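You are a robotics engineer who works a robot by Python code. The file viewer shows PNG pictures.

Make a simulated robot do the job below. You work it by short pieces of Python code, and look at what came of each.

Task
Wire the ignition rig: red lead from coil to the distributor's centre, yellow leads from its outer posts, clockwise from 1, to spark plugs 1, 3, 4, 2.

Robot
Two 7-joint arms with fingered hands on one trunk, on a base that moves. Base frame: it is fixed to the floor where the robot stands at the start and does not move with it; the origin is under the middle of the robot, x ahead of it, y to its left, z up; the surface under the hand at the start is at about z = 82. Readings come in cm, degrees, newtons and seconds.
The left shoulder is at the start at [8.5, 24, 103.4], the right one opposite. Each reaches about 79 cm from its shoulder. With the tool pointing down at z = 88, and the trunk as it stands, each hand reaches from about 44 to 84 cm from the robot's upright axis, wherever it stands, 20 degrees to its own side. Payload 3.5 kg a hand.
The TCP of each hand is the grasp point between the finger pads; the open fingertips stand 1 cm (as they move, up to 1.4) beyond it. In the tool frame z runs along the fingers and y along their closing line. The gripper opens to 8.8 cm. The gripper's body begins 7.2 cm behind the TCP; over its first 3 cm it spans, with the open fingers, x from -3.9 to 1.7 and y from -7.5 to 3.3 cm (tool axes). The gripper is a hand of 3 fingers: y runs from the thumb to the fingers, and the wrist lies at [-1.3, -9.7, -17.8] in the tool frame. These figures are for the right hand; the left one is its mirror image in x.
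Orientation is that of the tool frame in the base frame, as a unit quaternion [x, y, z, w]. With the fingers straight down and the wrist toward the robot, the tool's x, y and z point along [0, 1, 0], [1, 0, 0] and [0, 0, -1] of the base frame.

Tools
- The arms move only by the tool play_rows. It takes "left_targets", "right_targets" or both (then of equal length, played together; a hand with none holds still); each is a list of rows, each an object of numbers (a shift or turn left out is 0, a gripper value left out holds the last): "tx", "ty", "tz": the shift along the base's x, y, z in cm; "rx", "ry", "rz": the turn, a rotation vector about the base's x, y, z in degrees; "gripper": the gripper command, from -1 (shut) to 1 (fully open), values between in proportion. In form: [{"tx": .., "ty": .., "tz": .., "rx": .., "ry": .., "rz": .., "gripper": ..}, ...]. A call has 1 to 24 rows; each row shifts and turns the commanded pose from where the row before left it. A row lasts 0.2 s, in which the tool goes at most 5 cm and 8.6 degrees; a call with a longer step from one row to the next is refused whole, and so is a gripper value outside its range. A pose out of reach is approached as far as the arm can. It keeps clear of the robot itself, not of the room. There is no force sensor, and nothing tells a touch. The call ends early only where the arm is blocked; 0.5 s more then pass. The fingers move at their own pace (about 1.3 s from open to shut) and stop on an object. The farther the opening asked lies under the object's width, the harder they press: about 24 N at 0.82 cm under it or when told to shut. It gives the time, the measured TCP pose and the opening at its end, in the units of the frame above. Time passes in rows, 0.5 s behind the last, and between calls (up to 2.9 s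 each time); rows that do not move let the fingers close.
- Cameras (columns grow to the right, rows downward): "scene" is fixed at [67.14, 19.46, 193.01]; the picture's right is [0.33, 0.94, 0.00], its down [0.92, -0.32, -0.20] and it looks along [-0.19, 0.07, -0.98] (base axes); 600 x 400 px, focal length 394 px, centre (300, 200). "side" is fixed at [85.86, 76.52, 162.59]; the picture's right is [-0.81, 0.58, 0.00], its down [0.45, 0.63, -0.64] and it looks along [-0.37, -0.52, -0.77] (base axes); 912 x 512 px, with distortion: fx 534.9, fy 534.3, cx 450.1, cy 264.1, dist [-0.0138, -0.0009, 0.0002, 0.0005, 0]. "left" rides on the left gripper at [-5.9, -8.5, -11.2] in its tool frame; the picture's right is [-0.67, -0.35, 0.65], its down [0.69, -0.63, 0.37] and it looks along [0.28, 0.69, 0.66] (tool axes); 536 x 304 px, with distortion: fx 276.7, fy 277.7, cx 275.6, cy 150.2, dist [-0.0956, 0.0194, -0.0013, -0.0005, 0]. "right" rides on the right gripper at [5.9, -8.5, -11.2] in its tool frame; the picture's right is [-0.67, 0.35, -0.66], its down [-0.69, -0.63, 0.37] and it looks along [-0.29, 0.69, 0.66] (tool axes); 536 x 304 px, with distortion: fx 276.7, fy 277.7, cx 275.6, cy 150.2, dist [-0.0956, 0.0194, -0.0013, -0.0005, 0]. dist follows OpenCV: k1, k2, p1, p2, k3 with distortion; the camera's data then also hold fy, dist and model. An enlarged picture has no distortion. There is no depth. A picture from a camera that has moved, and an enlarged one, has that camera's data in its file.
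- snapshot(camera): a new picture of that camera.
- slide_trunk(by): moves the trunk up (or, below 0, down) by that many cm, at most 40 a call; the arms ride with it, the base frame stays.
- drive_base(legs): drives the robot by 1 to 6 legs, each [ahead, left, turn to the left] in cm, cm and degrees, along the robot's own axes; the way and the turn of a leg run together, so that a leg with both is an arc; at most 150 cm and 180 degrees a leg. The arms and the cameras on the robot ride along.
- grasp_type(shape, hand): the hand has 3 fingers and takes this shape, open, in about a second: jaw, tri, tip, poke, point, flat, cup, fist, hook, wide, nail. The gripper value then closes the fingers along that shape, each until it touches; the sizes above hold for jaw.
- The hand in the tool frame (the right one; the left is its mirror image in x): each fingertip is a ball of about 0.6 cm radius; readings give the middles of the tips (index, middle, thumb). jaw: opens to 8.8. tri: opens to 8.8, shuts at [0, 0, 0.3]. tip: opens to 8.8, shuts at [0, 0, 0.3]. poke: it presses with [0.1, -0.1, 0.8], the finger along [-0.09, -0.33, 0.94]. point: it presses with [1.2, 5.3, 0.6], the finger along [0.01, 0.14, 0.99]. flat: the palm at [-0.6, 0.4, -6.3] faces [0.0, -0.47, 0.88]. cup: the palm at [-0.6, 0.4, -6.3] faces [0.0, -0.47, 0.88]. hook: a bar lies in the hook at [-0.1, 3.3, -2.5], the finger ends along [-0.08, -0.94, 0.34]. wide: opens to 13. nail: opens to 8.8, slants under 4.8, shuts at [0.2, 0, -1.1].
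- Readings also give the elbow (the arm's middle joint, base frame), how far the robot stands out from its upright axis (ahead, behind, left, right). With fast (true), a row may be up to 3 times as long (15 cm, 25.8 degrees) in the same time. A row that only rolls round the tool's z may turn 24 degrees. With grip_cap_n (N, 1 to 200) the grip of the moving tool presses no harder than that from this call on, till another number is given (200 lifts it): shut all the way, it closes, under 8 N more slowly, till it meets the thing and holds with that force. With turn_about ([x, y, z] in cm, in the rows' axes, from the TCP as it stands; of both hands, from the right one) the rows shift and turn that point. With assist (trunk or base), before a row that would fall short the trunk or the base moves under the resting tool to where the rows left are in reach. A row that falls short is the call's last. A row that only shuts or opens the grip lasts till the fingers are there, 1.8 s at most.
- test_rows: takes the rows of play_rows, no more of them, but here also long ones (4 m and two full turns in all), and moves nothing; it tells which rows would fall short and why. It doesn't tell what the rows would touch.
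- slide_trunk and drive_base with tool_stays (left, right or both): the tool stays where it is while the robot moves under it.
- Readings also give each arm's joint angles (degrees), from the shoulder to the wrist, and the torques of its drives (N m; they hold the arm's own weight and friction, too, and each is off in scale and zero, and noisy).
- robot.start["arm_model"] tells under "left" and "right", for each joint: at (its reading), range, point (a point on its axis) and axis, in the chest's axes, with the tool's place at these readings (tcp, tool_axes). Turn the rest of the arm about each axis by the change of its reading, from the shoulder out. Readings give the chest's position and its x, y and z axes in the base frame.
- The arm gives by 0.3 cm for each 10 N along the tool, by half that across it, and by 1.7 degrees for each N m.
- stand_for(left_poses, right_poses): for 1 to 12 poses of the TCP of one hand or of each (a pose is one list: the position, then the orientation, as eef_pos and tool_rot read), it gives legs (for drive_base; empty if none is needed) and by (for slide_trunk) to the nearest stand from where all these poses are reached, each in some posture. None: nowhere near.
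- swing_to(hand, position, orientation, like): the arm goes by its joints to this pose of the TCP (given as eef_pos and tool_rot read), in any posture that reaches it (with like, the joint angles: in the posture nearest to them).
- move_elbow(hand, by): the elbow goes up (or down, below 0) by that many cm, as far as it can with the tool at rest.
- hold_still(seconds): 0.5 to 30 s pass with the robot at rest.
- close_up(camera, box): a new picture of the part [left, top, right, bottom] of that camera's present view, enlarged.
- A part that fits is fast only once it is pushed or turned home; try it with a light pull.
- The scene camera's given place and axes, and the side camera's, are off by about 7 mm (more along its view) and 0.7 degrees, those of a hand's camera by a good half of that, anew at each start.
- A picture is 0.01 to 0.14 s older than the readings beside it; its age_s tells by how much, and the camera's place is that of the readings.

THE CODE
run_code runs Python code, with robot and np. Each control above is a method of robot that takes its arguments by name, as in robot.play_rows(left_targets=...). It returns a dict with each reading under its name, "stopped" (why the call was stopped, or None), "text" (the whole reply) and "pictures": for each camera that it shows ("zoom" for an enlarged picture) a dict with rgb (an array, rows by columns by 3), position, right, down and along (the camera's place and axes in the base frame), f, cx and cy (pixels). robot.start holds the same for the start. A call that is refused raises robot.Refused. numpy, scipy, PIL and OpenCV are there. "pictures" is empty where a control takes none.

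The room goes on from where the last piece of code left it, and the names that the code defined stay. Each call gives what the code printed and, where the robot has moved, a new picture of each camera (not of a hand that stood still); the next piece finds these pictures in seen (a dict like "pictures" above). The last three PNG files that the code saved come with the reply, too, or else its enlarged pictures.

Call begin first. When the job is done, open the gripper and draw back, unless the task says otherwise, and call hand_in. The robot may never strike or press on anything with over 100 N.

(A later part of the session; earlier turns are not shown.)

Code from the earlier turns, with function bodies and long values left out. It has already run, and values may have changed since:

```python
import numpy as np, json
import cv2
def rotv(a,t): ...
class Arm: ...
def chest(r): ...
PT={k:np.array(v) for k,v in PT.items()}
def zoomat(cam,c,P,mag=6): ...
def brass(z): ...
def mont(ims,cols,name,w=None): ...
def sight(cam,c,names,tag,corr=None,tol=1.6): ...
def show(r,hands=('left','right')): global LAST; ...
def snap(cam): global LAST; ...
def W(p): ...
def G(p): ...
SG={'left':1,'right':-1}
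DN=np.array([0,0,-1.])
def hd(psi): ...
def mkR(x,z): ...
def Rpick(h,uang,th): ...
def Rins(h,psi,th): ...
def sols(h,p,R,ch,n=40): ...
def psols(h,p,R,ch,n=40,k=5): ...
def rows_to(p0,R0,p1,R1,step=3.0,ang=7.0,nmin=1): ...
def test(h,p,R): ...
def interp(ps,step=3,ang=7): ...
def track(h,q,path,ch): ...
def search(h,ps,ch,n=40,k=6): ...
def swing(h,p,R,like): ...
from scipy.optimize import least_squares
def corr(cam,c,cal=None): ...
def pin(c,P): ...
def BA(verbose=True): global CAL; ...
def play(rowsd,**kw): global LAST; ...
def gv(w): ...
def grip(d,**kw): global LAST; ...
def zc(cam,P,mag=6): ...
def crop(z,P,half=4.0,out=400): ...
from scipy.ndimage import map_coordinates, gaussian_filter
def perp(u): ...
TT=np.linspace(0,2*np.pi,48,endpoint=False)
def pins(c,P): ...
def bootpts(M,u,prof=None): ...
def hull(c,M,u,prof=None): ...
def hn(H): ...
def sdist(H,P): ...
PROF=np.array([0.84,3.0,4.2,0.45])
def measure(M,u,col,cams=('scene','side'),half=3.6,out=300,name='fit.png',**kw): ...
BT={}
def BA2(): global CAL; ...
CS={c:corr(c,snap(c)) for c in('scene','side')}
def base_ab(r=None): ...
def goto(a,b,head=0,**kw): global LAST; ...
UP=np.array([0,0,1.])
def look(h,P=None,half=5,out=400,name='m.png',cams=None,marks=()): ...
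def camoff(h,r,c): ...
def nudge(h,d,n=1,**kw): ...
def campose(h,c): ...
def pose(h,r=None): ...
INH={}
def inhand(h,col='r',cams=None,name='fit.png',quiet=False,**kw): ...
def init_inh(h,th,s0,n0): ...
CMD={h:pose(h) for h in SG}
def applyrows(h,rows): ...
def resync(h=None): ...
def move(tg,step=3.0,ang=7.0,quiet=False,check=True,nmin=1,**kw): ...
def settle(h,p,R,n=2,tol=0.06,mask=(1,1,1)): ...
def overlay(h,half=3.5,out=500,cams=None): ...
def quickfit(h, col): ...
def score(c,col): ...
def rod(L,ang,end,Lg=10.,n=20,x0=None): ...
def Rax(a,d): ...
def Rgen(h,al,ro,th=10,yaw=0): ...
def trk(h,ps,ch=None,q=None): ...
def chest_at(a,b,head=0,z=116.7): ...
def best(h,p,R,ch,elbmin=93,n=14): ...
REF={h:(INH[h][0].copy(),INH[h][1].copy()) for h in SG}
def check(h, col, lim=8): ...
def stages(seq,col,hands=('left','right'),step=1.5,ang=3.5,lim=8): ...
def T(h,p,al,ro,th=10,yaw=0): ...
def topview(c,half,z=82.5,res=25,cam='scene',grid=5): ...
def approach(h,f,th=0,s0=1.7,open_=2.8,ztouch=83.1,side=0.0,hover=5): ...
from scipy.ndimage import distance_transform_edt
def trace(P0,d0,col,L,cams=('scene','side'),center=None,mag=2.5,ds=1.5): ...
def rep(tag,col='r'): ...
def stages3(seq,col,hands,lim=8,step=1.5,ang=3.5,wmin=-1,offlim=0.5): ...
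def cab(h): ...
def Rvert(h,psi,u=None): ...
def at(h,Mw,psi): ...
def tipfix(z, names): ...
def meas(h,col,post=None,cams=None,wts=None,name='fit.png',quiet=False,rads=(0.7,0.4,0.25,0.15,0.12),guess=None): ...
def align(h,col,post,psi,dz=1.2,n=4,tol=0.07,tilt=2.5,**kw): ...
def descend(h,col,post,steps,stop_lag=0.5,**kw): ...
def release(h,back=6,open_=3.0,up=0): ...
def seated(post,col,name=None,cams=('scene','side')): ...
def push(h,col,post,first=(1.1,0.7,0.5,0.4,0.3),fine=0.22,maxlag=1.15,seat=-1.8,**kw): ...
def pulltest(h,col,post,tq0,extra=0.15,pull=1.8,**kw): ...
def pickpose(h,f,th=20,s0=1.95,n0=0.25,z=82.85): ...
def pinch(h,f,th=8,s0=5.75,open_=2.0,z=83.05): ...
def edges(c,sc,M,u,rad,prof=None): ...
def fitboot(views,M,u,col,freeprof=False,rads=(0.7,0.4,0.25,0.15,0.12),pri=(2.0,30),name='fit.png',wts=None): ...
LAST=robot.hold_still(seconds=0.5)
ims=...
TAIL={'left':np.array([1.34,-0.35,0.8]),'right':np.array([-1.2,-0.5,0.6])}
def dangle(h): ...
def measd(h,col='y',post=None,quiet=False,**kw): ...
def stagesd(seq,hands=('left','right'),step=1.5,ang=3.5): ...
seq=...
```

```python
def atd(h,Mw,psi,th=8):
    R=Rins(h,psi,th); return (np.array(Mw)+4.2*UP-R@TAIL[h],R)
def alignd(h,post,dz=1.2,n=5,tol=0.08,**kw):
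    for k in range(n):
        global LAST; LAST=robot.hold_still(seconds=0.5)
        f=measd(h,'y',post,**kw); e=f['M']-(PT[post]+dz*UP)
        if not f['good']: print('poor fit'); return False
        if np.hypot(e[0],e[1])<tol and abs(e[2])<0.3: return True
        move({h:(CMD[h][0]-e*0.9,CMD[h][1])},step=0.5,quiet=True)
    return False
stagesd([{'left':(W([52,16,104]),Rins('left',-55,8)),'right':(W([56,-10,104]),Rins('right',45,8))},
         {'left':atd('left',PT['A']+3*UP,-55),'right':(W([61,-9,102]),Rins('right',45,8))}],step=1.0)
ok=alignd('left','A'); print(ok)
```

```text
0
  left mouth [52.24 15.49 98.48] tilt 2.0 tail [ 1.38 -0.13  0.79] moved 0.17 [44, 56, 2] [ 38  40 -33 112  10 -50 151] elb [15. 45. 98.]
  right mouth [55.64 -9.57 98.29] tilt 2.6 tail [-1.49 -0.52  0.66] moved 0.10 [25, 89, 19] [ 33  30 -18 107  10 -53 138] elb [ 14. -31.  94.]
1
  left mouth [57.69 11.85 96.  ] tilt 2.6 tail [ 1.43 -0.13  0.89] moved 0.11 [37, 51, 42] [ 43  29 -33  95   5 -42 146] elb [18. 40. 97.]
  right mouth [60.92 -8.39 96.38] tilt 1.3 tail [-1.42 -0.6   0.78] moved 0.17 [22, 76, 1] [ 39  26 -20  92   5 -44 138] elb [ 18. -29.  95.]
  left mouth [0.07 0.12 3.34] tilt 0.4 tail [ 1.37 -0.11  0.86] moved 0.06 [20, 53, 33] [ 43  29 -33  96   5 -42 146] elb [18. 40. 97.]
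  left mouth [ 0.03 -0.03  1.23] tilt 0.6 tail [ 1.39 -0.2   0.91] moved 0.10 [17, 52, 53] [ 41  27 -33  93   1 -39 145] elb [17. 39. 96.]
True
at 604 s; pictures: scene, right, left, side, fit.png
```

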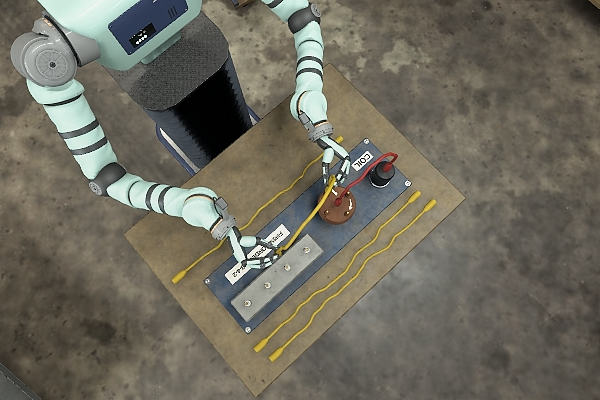

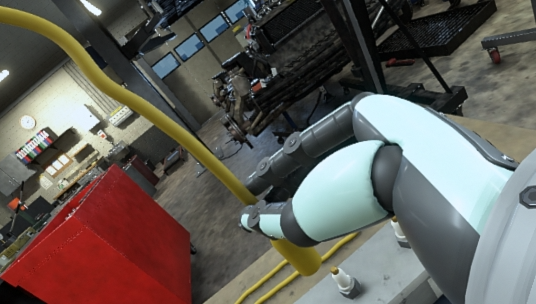

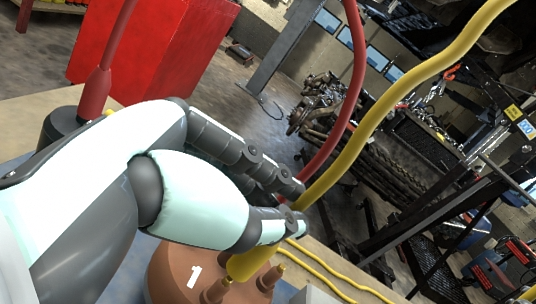

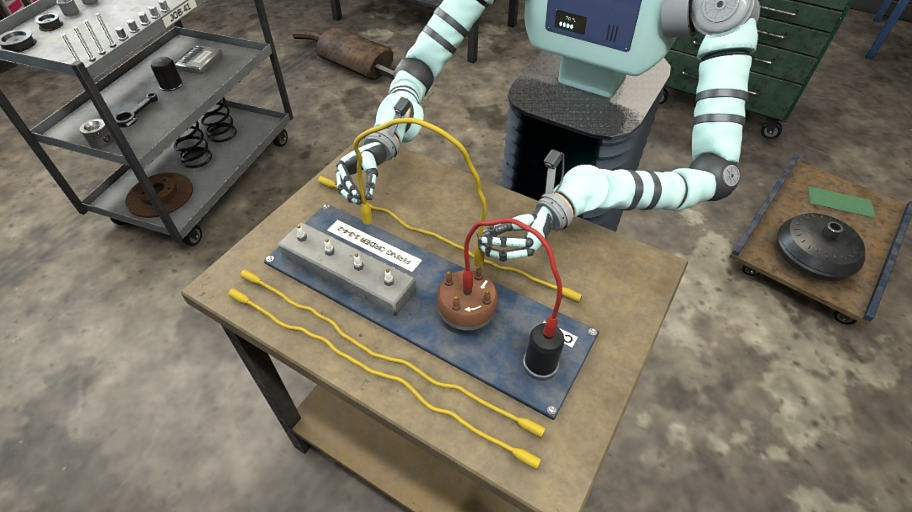

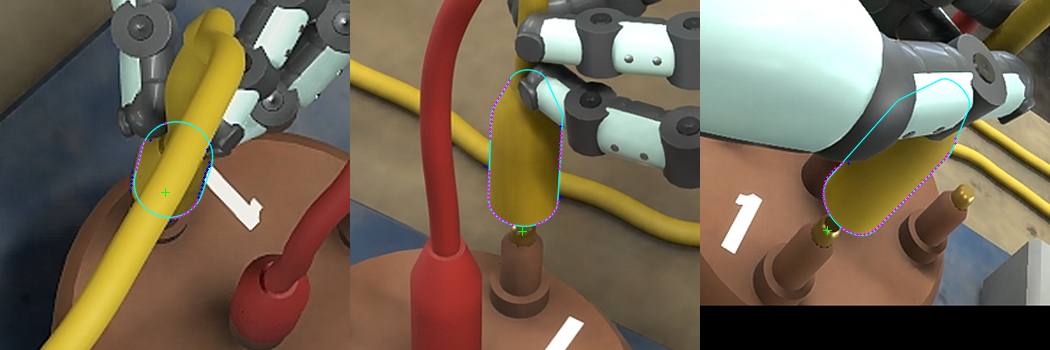

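```python
ok,tq0=push('left','y','A',rads=(0.4,0.25,0.15,0.12))
```

```text
cmd 1.10 mouth [0.24 0.06 0.26] tilt 2.2 hand [ 0.18  0.04 -1.05] lag 0.05 tail [ 1.33 -0.29  0.79] dtq 0.3 [35, 60, 52]
  cmd 1.80 mouth [-0.1   0.07 -0.44] tilt 0.7 hand [-0.11  0.11 -1.7 ] lag 0.10 tail [ 1.36 -0.26  0.88] dtq 0.3 [27, 57, 39]
  cmd 2.30 mouth [-0.02 -0.   -0.82] tilt 3.6 hand [-0.03 -0.   -2.15] lag 0.15 tail [ 1.31 -0.46  0.82] dtq -1.3 [39, 61, 62]
  cmd 2.70 mouth [-0.01  0.02 -0.9 ] tilt 4.0 hand [-0.1   0.01 -2.35] lag 0.35 tail [ 1.18 -0.41  0.88] dtq -3.3 [25, 64, 43]
stop
at 612 s; pictures: scene, left, side, fit.png
```

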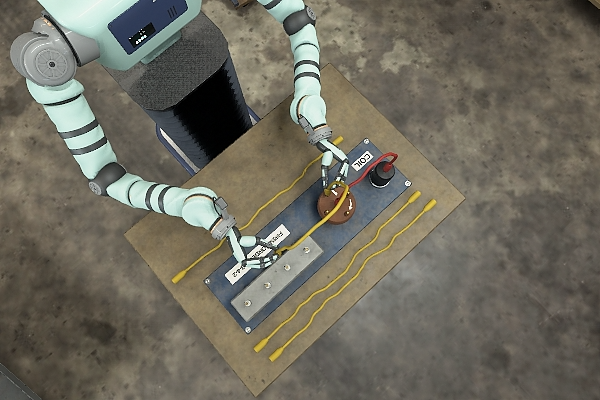

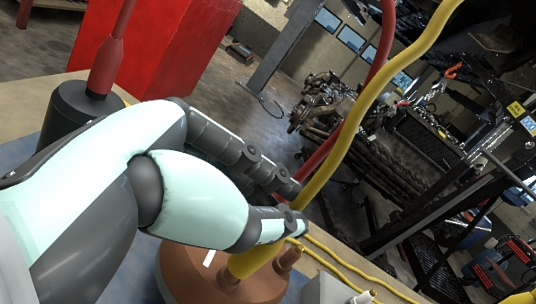

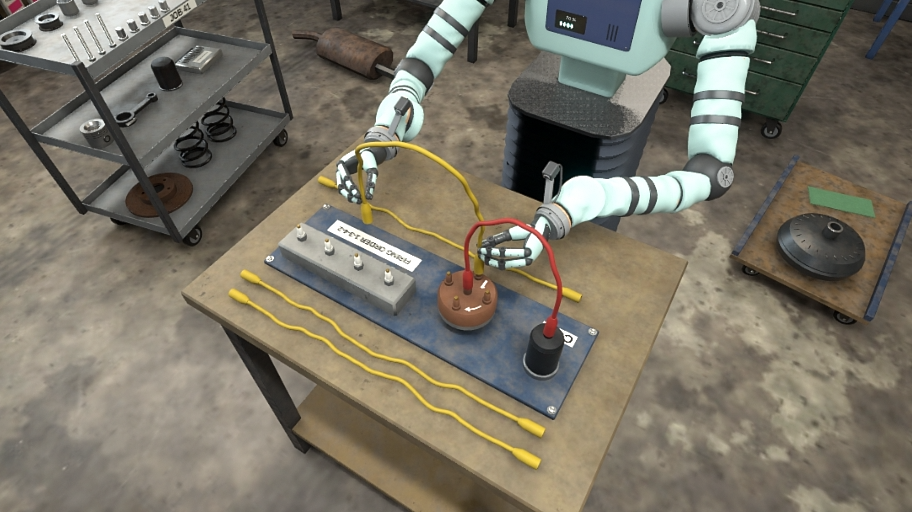

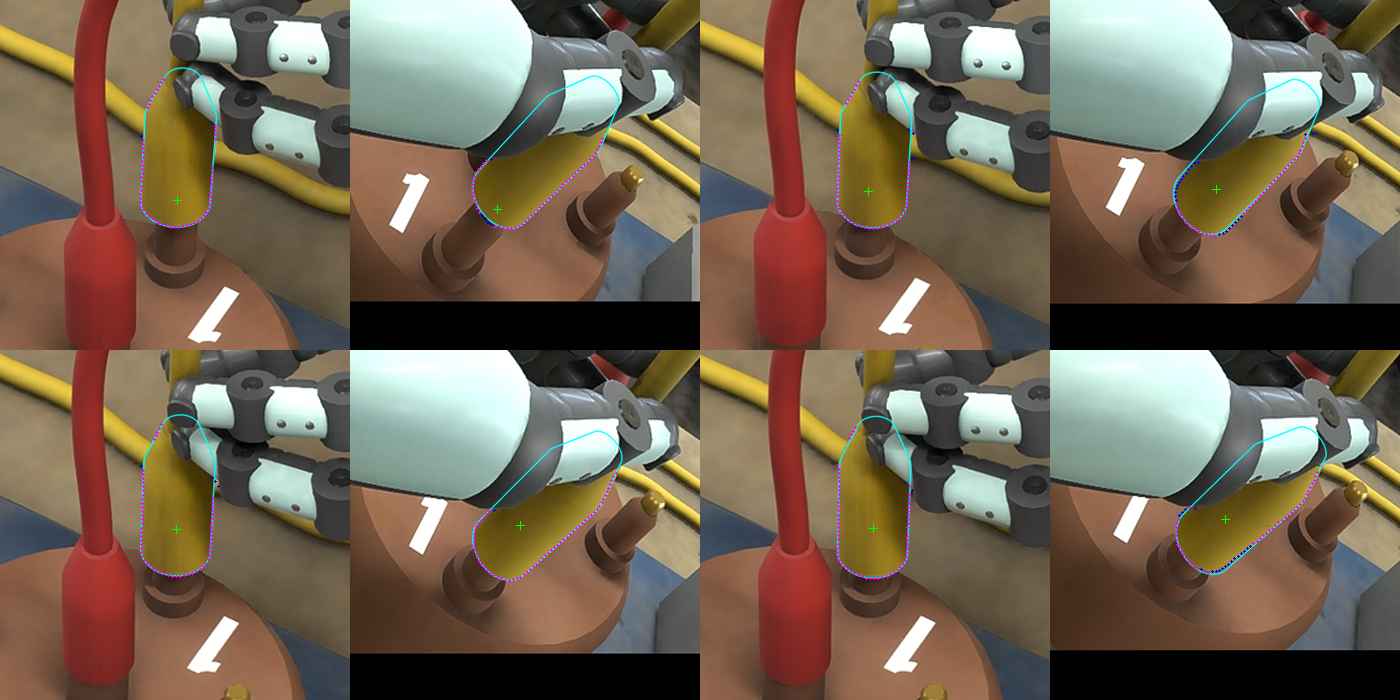

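```python
def push(h,col,post,first=(1.1,0.7,0.5,0.35,0.3),fine=0.22,maxtq=9.5,seat=-1.78,tq0=None,nfine=10,**kw):
    p0,R0=pose(h); M0=p0+R0@INH[h][0]; tot=0; ims=[]; tq0=LAST[h+'_joint torques'][3] if tq0 is None else tq0
    f=meas(h,col,post,name=None,quiet=True,**kw)
    for d in list(first)+[fine]*nfine:
        tail=f['M']-4.2*f['u']; e=PT[post]-tail; e[2]=0; e=e*0.5; n=np.linalg.norm(e); e*=min(1,0.12/max(n,1e-6))
        pc,Rc=CMD[h]; rows=rows_to(pc,Rc,pc-d*UP+e,Rc,step=0.25); play({h:rows}); CMD[h]=(pc-d*UP+e,Rc); tot+=d
        f=meas(h,col,post,name=None,quiet=True,**kw); ims+=f['ims'][-2:]; g=G(f['M']-PT[post]); t=np.degrees(np.arccos(-f['u'][2]))
        lag=pose(h)[0][2]-(p0[2]-tot); dt=LAST[h+'_joint torques'][3]-tq0; tl=INH[h][0]-4.2*INH[h][1]
        print('  cmd %.2f'%tot,'mouth',g,'u',G(f['u'])[:2],'lag %.2f'%lag,'tail',tl,'dtq %.1f'%dt,[s[0] for s in f['st']])
        if g[2]<seat: print('seated'); break
        if lag>1.3 or t>14 or (g[2]>-0.5 and f['M'][2]-(M0[2]-tot)>0.55) or dt<-maxtq or abs(tl[0])<0.3: print('stop'); break
    mont(ims[-8:],4,'fit.png'); return g[2]<seat,tq0
ok,tq0=push('left','y','A',first=(0.1,),tq0=tq0,rads=(0.4,0.25,0.15,0.12))
```

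```text
cmd 0.10 mouth [-0.03  0.01 -1.27] u [-0.03 -0.  ] lag -0.20 tail [ 1.24 -0.27  0.91] dtq -1.3 [28, 61, 30]
  cmd 0.32 mouth [-0.04 -0.   -1.31] u [0.03 0.03] lag -0.18 tail [ 1.1  -0.44  0.75] dtq -2.4 [38, 65, 52]
  cmd 0.54 mouth [-0.03 -0.01 -1.34] u [0.03 0.04] lag 0.08 tail [ 1.16 -0.43  0.86] dtq -4.2 [39, 54, 51]
  cmd 0.76 mouth [-0.04  0.   -1.46] u [0.   0.01] lag 0.05 tail [ 1.02 -0.43  0.88] dtq -5.2 [40, 61, 63]
  cmd 0.98 mouth [-0.04  0.01 -1.48] u [-0.02  0.02] lag -0.03 tail [ 0.73 -0.48  0.95] dtq -5.2 [37, 61, 62]
  cmd 1.20 mouth [-0.01  0.   -1.32] u [0.   0.02] lag 0.17 tail [ 0.58 -0.6   0.75] dtq -5.6 [34, 48, 56]
  cmd 1.42 mouth [-0.02  0.03 -1.44] u [-0.03  0.03] lag 0.16 tail [ 0.44 -0.37  0.91] dtq -6.0 [21, 60, 53]
  cmd 1.64 mouth [-0.02  0.02 -1.49] u [0.01 0.04] lag 0.34 tail [ 0.45 -0.68  0.97] dtq -6.2 [33, 59, 68]
  cmd 1.86 mouth [-0.01  0.03 -1.51] u [-0.    0.03] lag 0.38 tail [ 0.29 -0.72  0.96] dtq -6.6 [24, 58, 65]
stop
at 620 s; pictures: scene, left, side, fit.png
```

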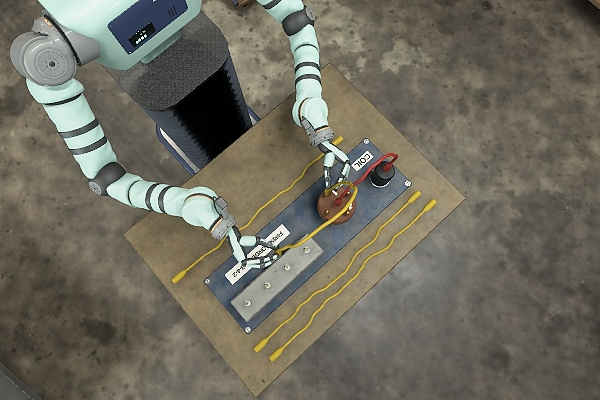

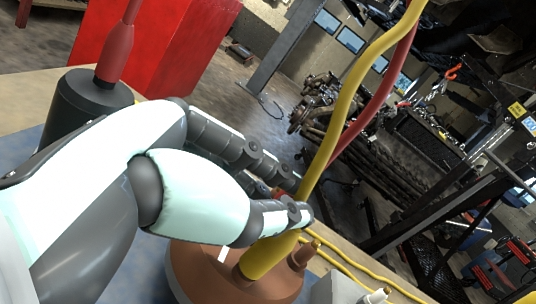

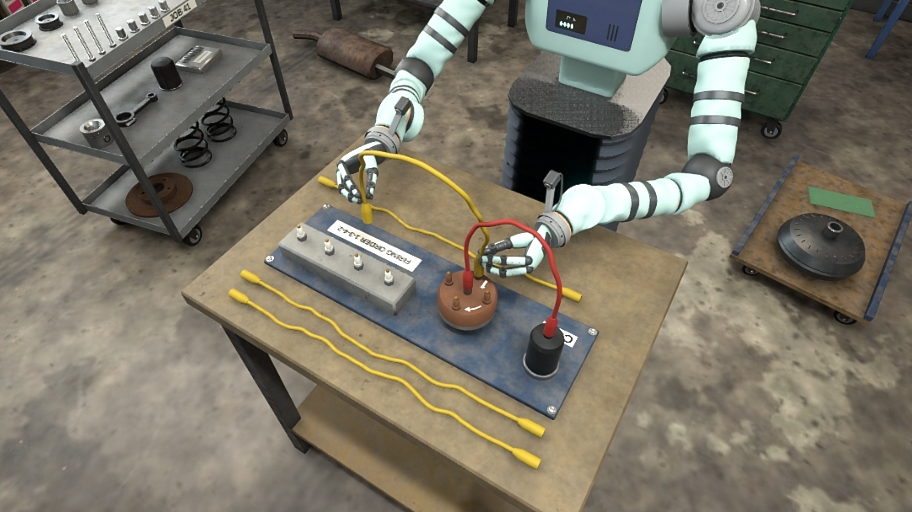

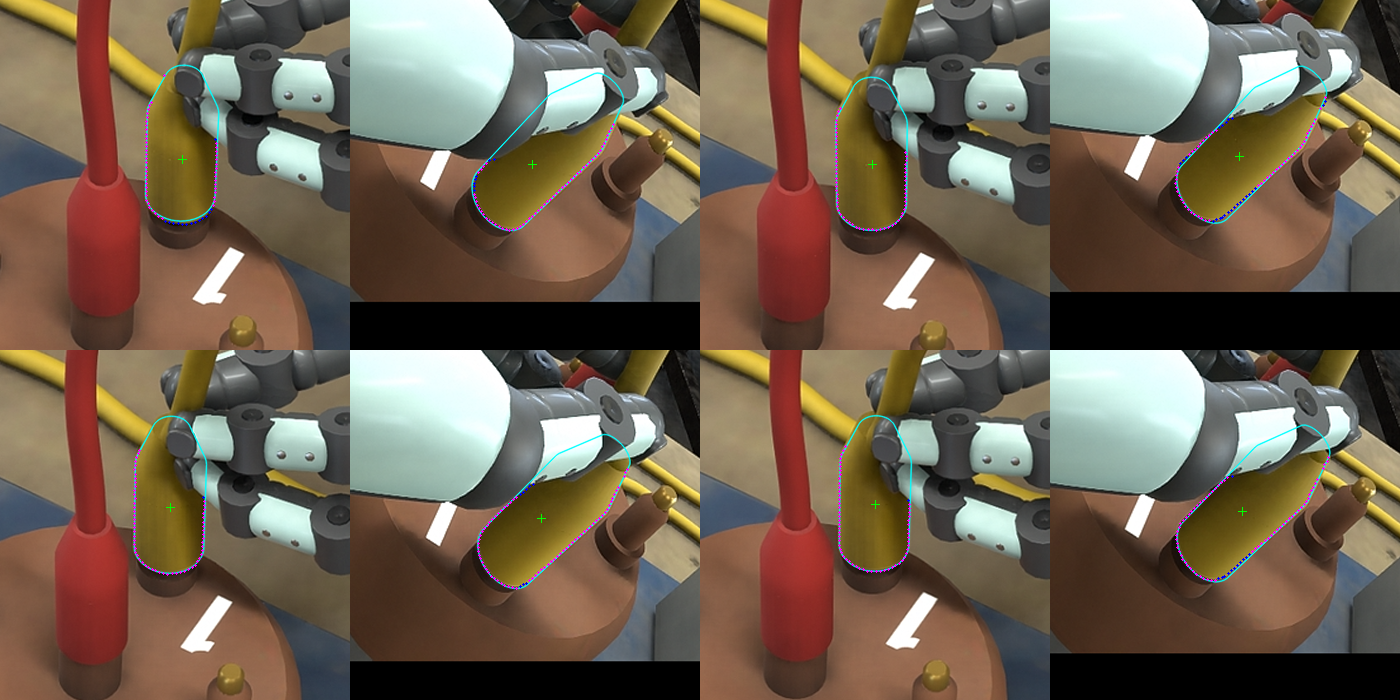

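```python
h='left'
grip({h:0},grip_cap_n=20)
def push2(h,col,post,tq0,n=4,d=0.2,seat=-1.78,maxtq=10):
    ims=[]
    for k in range(n):
        pc,Rc=CMD[h]; play({h:rows_to(pc,Rc,pc-d*UP,Rc,step=0.25)}); CMD[h]=(pc-d*UP,Rc)
        f=meas(h,col,post,name=None,quiet=True,guess=(PT[post]-1.68*UP,DN),rads=(0.4,0.25,0.15,0.12)); ims+=f['ims'][-2:]; g=G(f['M']-PT[post]); dt=LAST[h+'_joint torques'][3]-tq0
        print('  mouth',g,'u',G(f['u'])[:2],'tail',INH[h][0]-4.2*INH[h][1],'dtq %.1f'%dt,[s[0] for s in f['st']],LAST[h+'_fingertips'])
        if g[2]<seat or dt<-maxtq: break
    mont(ims[-8:],4,'fit.png'); return g[2]<seat
ok=push2(h,'y','A',tq0)
```

```text
left w 0.02 [[-0.81, 0.8, 0.44], [0.79, -0.05, 0.33], [-0.51, -0.77, 0.42]]
  mouth [-0.03  0.01 -1.62] u [0.03 0.03] tail [ 0.24 -0.85  0.98] dtq -7.4 [42, 54, 69] [[-0.99, 0.8, 0.51], [0.82, 0.16, 0.33], [-0.57, -0.75, 0.43]]
  mouth [-0.04  0.01 -1.66] u [0.04 0.04] tail [ 0.07 -0.92  0.93] dtq -8.1 [38, 60, 67] [[-0.99, 0.8, 0.51], [0.73, 0.02, 0.34], [-0.73, -0.74, 0.42]]
  mouth [-0.01  0.01 -1.64] u [0.06 0.05] tail [ 0.02 -1.    0.85] dtq -9.3 [39, 59, 50] [[-0.99, 0.8, 0.51], [0.73, 0.02, 0.34], [-0.73, -0.74, 0.42]]
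  mouth [ 0.01  0.04 -1.65] u [0.02 0.03] tail [-0.12 -0.91  0.94] dtq -10.3 [28, 59, 55] [[-1.11, 0.91, 0.51], [0.73, 0.02, 0.34], [-0.73, -0.74, 0.42]]
at 623 s; pictures: scene, left, side, fit.png
```

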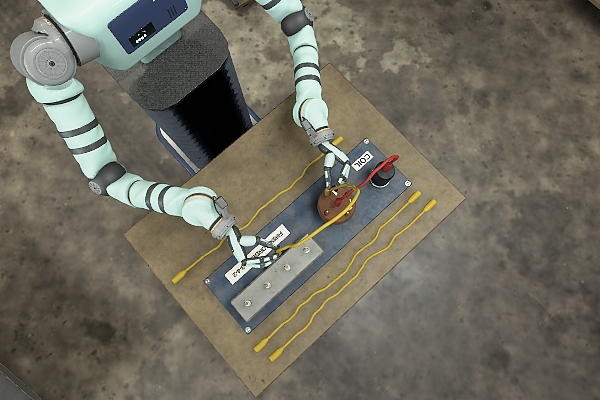

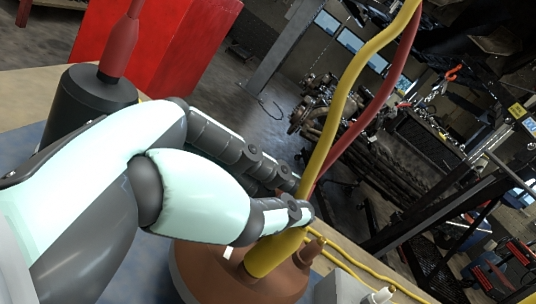

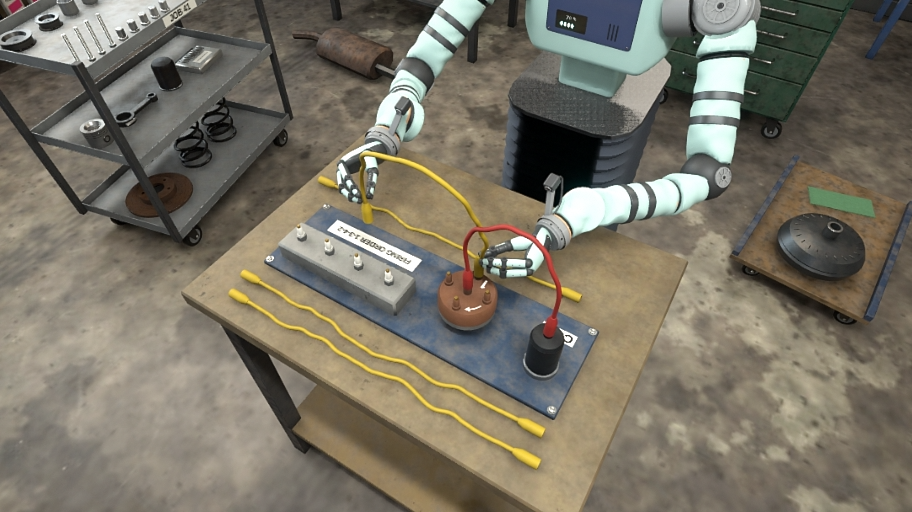

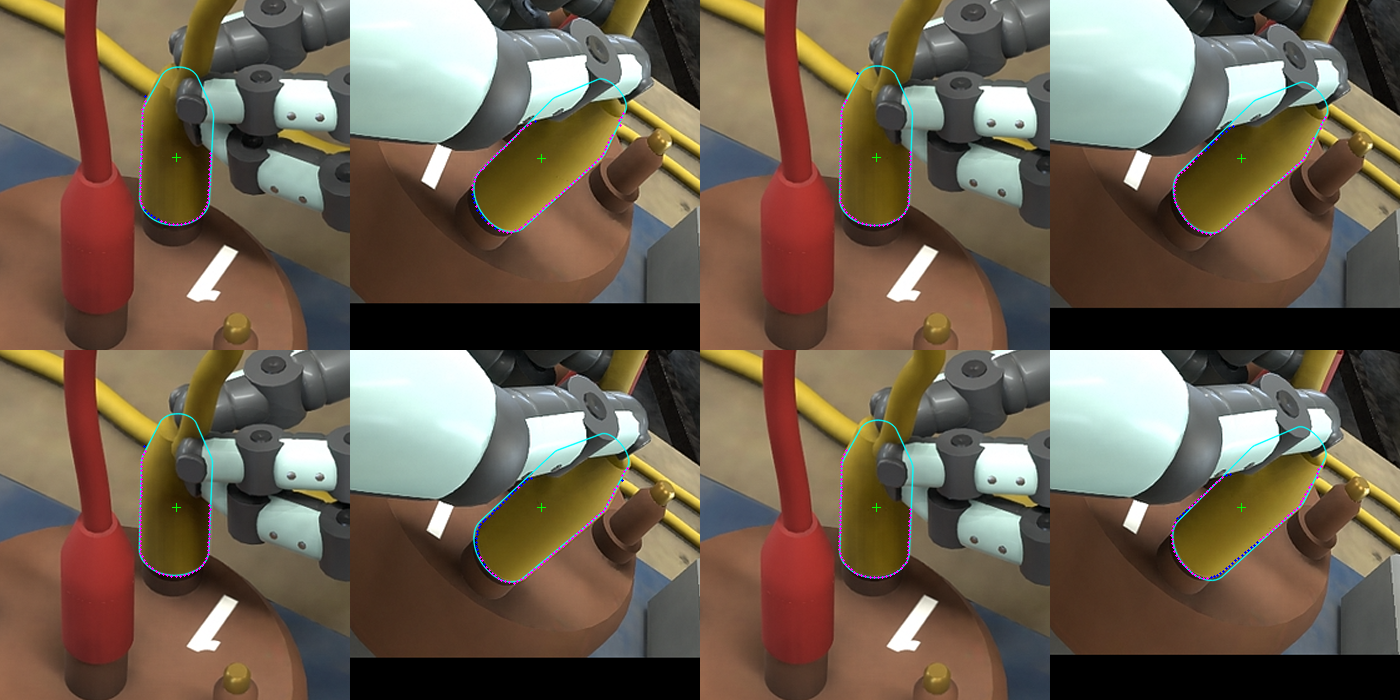

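```python
h='left'
pc,Rc=CMD[h]; play({h:rows_to(pc,Rc,pc+0.7*UP,Rc,step=0.25)}); CMD[h]=(pc+0.7*UP,Rc)
print(LAST[h+'_joint torques'][3]-tq0)
grip({h:2.2})
Rg=Rins(h,-55,8); pg=PT['A']+(-1.65+5.9)*UP-0.1*Rg[:,2]
move({h:(pg+CMD[h][0]*0,Rg)},step=0.7,quiet=True); print(settle(h,pg,Rg,n=3))
f=measure(PT['A']-1.65*UP,DN,'y',cams=('scene','side',h),rads=(0.4,0.25,0.15,0.12),out=400); print(G(f['M']-PT['A']),G(f['u']),f['st'])
look(h,half=4)
```

```text
-3.5
left w 2.25 [[-0.81, 1.64, 0.28], [0.78, 1.64, 0.34], [-0.05, -1.85, 0.31]]
[ 0.02 -0.01 -0.03]
[-0.    0.02 -1.72] [ 0.02  0.01 -1.  ] [(53, 60), (51, 52), (21, 24)]
at 628 s; pictures: scene, left, side, fit.png, m.png
```

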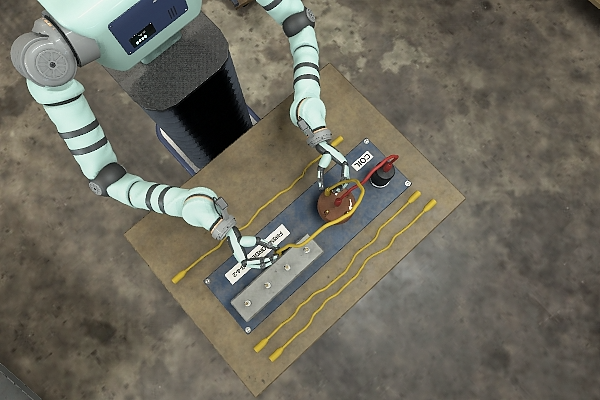

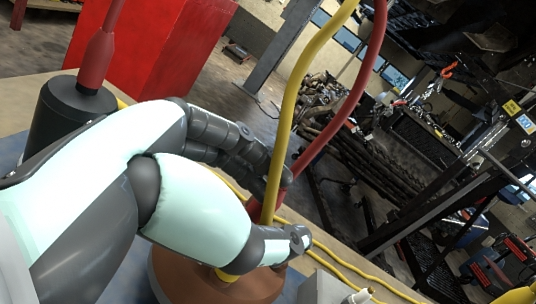

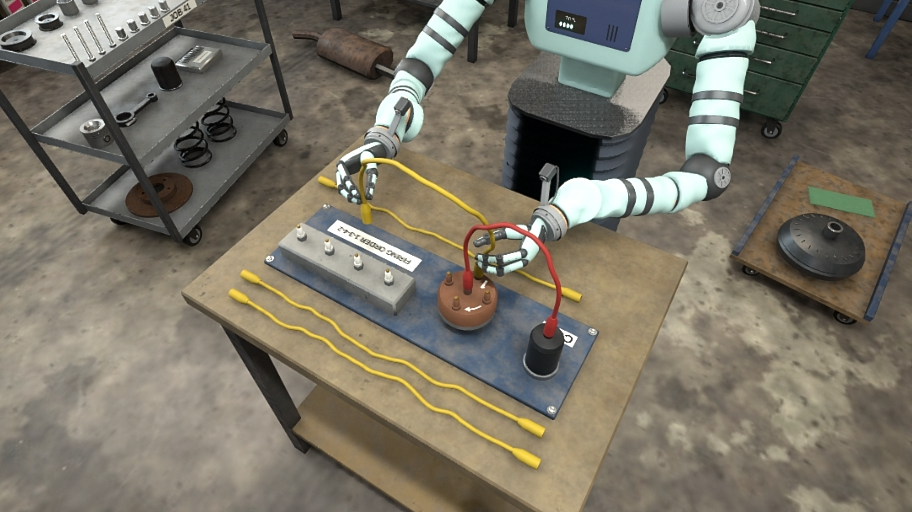

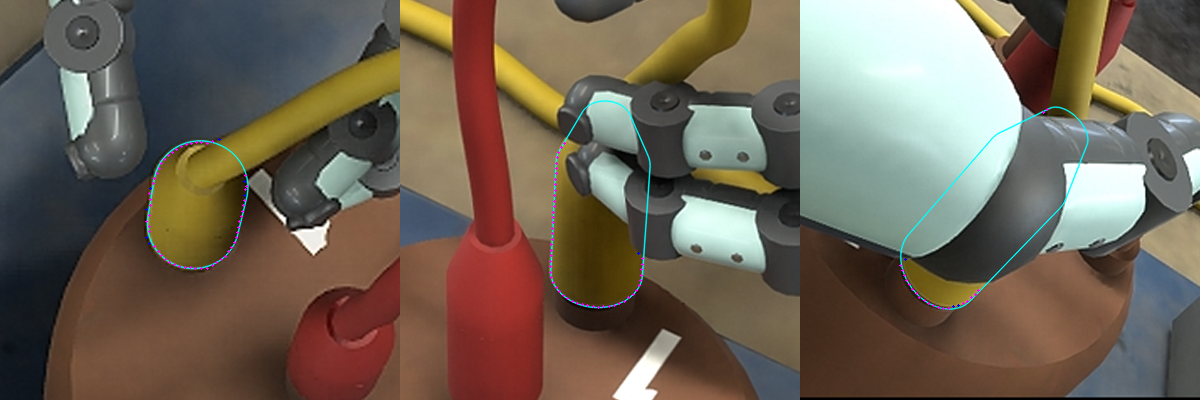

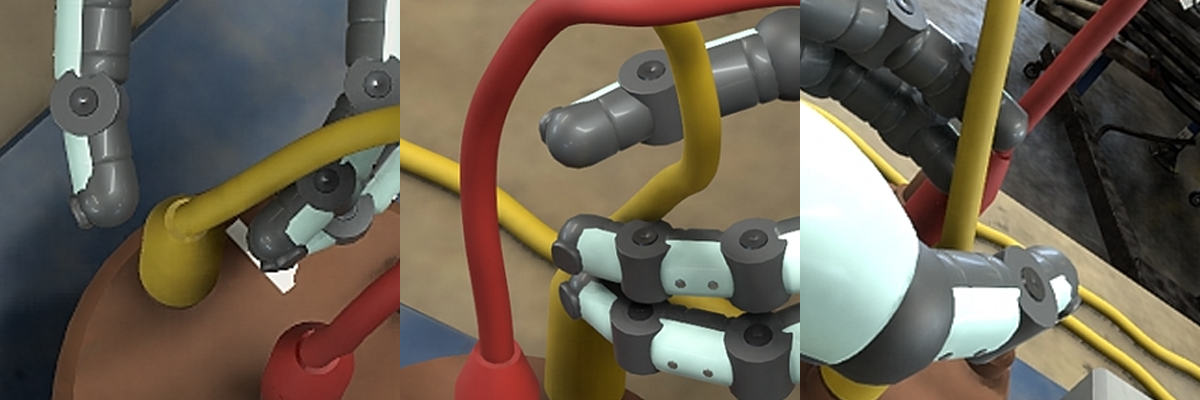

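```python
def collarview(post,cam='side',half=1.8,out=450):
    P=PT[post]-1.9*UP; z=crop(zc(cam,P,6 if cam in CS else 3),P,half,out); im=np.clip(z['rgb'].astype(float)**0.8*3.6,0,255).astype('u1')
    for dz,r,c in[(-1.9,0.84,(0,255,255)),(-2.5,0.75,(255,0,255))]:
        ring=PT[post]+dz*UP+r*np.stack([np.cos(TT),np.sin(TT),0*TT],1)
        for uv in pins(z,ring)[::2]: cv2.circle(im,(int(uv[0]),int(uv[1])),1,c,-1)
    return im
mont([collarview('A'),collarview('ctr'),collarview('B')],3,'m.png')
pts,ims=trace(PT['A']+2.5*UP,UP,'y',6,center=PT['A']+4*UP,mag=6,ds=1.0); print(G(pts)); mont(ims,2,'m2.png')
```

```text
[[ 57.4   11.79  95.22]
 [ 57.82  11.08  95.8 ]
 [ 58.25  10.59  96.55]
 [ 58.27  10.48  97.55]
 [ 58.15  10.49  98.54]
 [ 58.2   10.36  99.53]
 [ 58.3   10.19 100.51]]
at 628 s; pictures: m.png, m2.png
```

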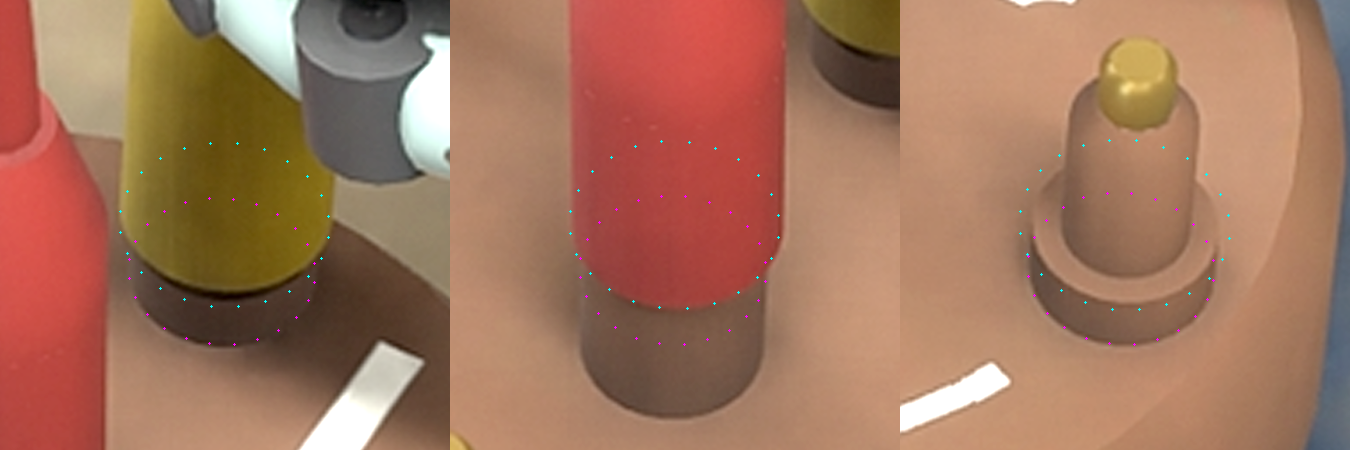

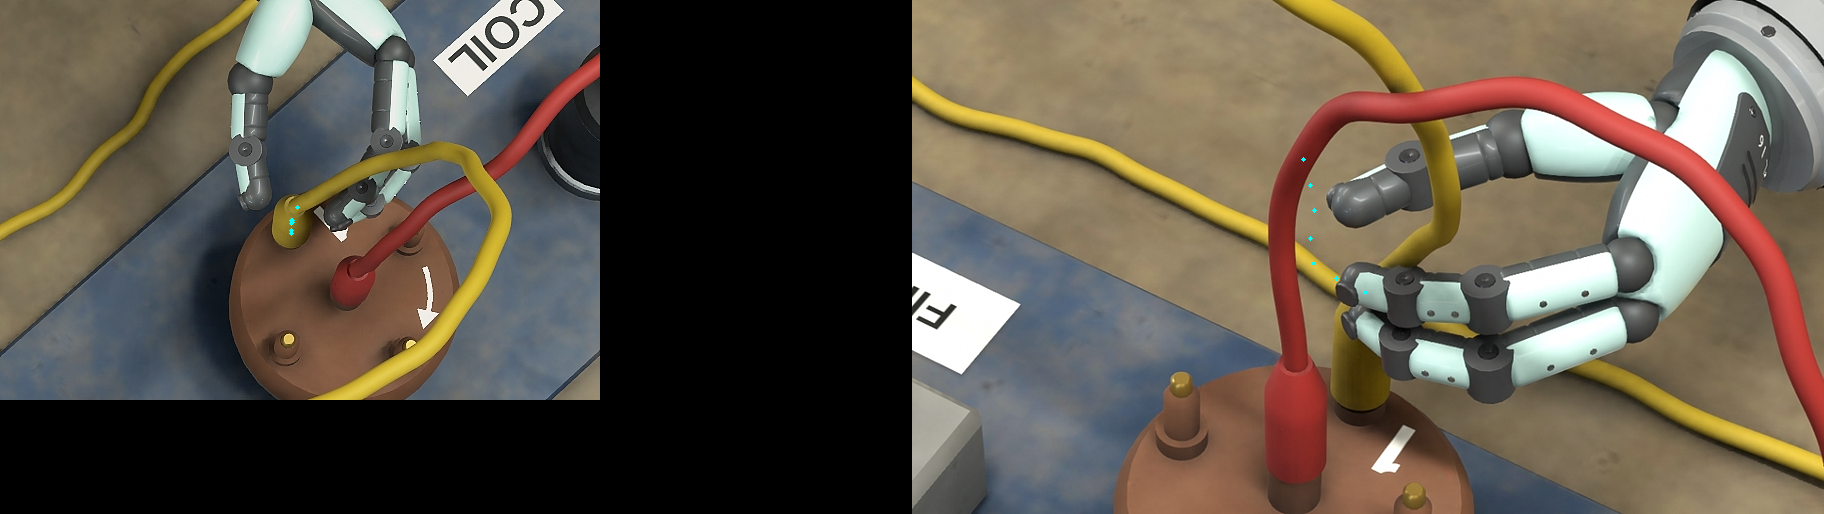

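```python
move({'right':(W([56,-17,104]),Rins('right',45,8))},step=1,quiet=True); LAST=robot.hold_still(seconds=1)
def stubdir(tail,col,cams,d0=UP,maxang=70,L=2.6):
    zs=[crop(zc(c,tail+1.5*d0,6 if c in CS else 2),tail+1.5*d0,4.5,400) for c in cams]; Ds=[]
    for z in zs:
        m=score(z,col)>0; Ds.append(gaussian_filter(np.minimum(distance_transform_edt(m),0.36*z['f']/pin(z,tail)[1])-distance_transform_edt(~m),1.0)*pin(z,tail)[1]/z['f'])
    a,b=perp(d0); g=np.radians(np.linspace(-maxang,maxang,71)); X,Y=np.meshgrid(g,g); r=np.hypot(X,Y).ravel()+1e-9
    V=np.cos(r)[:,None]*d0+(np.sin(r)/r)[:,None]*(X.ravel()[:,None]*a+Y.ravel()[:,None]*b); sc=0
    for z,D in zip(zs,Ds):
        for t in np.linspace(0.8,L,6):
            uv=pins(z,tail+t*V); sc=sc+np.maximum(map_coordinates(D,[uv[:,1],uv[:,0]],order=1,mode='nearest'),-0.1)
    d=V[np.argmax(sc)]; ims=[]
    for z in zs:
        im=z['rgb'].copy()
        for uv in pins(z,tail+np.outer(np.linspace(0,L,6),d)): cv2.circle(im,(int(uv[0]),int(uv[1])),2,(255,0,255),-1)
        ims.append(im)
    mont(ims,len(ims),'m.png'); return d
d=stubdir(PT['A']+2.35*UP,'y',('scene','side','left')); print(G(d))
```

```text
[ 0.49 -0.5   0.71]
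at 633 s; pictures: scene, right, side, m.png
```

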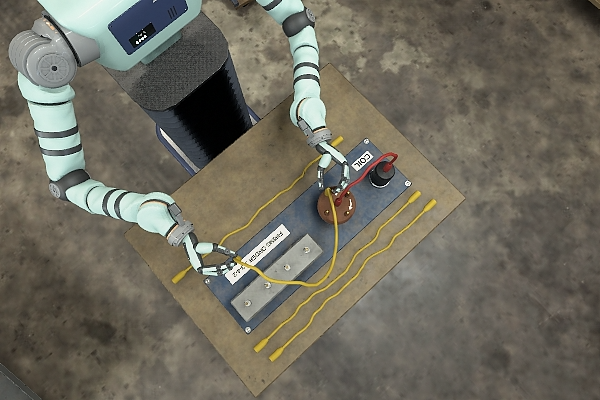

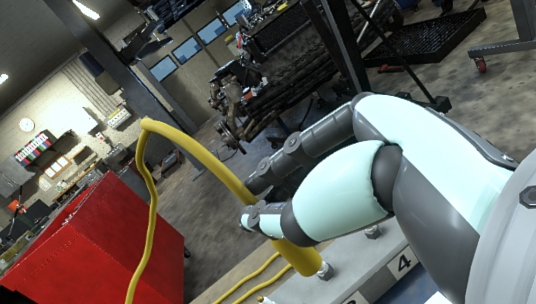

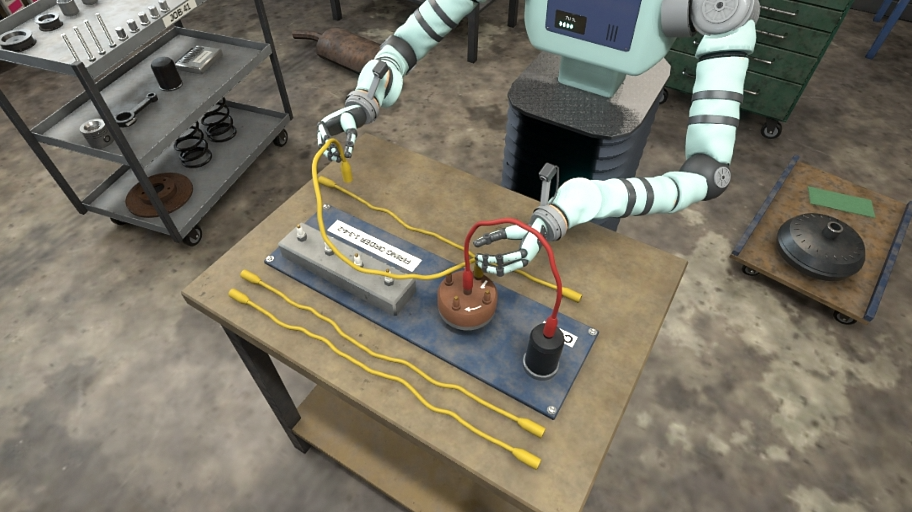

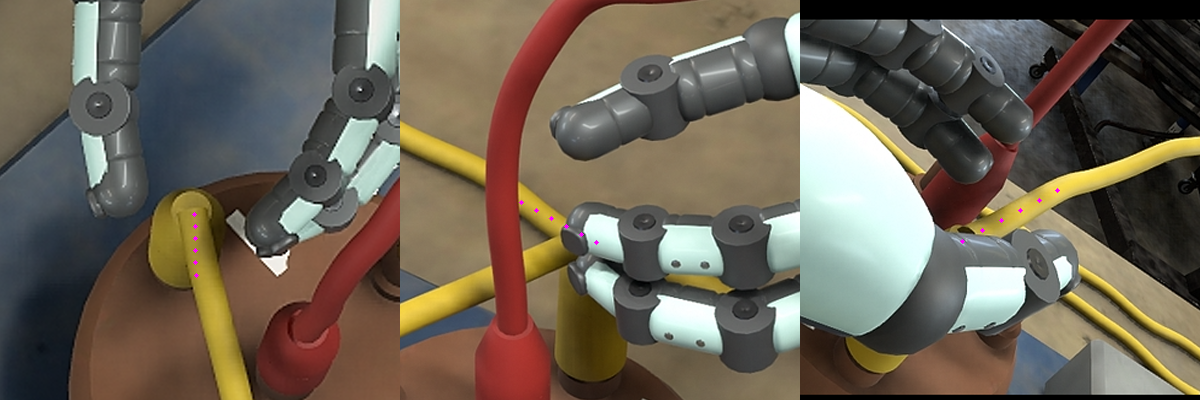

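```python
h='left'
z=CMD[h][1][:,2].copy(); z[2]=0; z/=np.linalg.norm(z)
move({h:(CMD[h][0]-4*z+2.5*UP,CMD[h][1])},step=1,quiet=True)
grip({h:0},grip_cap_n=12)
def Rpress(h,uang,lean):
    R=Rpick(h,uang,0); return Rax(R[:,0],lean)@R if (Rax(R[:,0],lean)@R)[:,2]@R[:,1]>0 else Rax(R[:,0],-lean)@R
Rp=Rpress(h,70,22); print(G(Rp.T))
top=PT['A']+(-1.72+4.1+0.35)*UP
trk(h,[(top+W([-4,3,6]),Rpress(h,70,22)),(top+2.5*UP,Rp),(top+0.5*UP,Rp)])
print(LAST[h+'_fingertips'])
```

```text
left w 0.0 [[-0.81, 0.23, 0.45], [0.79, 0.38, 0.3], [0.02, -0.43, 0.18]]
[[ 0.34  0.94 -0.  ]
 [ 0.87 -0.32  0.37]
 [ 0.35 -0.13 -0.93]]
   [ 53.  15. 101.] [ 84.  56. -76. 103.  49. -55.  84.] step 5 marg 27 elb [ 24.  46. 118.] wr [ 39.  21. 114.]
   [57. 12. 98.] [ 83.  45. -77.  89.  46. -50.  81.] step 5 marg 40 elb [ 26.  41. 116.] wr [ 43.  18. 111.]
   [57. 12. 96.] [ 80.  44. -77.  88.  42. -49.  82.] step 3 marg 55 elb [ 26.  41. 114.] wr [ 43.  18. 109.]
[[-0.81, 0.23, 0.45], [0.79, 0.38, 0.3], [0.02, -0.43, 0.18]]
at 636 s; pictures: scene, left, side
```

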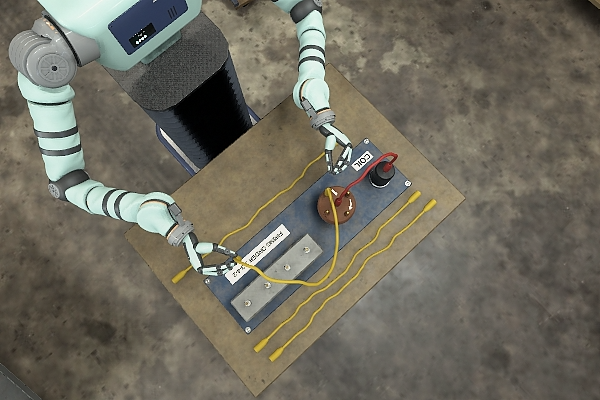

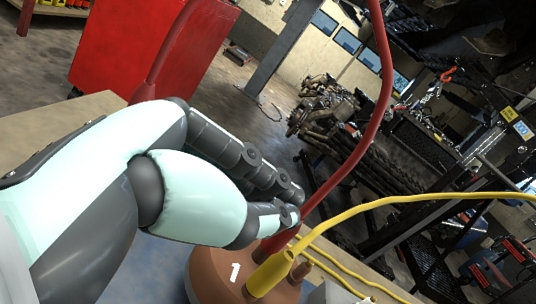

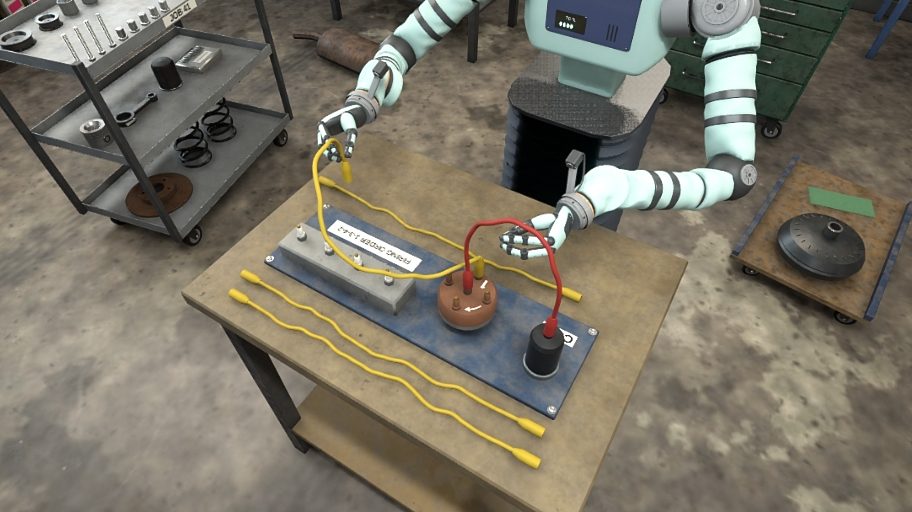

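```python
h='left'; Rp=Rpress(h,62,22); yh=Rp[:,1].copy(); yh[2]=0; yh/=np.linalg.norm(yh)
pt=top+0.1*yh-0.25*Rp[:,0]
move({h:(top+W([-4,3,5]),Rp)},step=1.5,ang=5,quiet=True)
move({h:(pt+1.8*UP,Rp)},step=1,quiet=True); print(settle(h,pt+1.8*UP,Rp,n=3))
look(h,P=top+0.5*UP,half=4,marks=[top]); print(LAST[h+'_joint torques'])
```

```text
[-0.04  0.08  0.25]
[10.85, 4.6, 6.86, -1.41, -0.17, 0.06, -0.12]
at 645 s; pictures: scene, left, side, m.png
```

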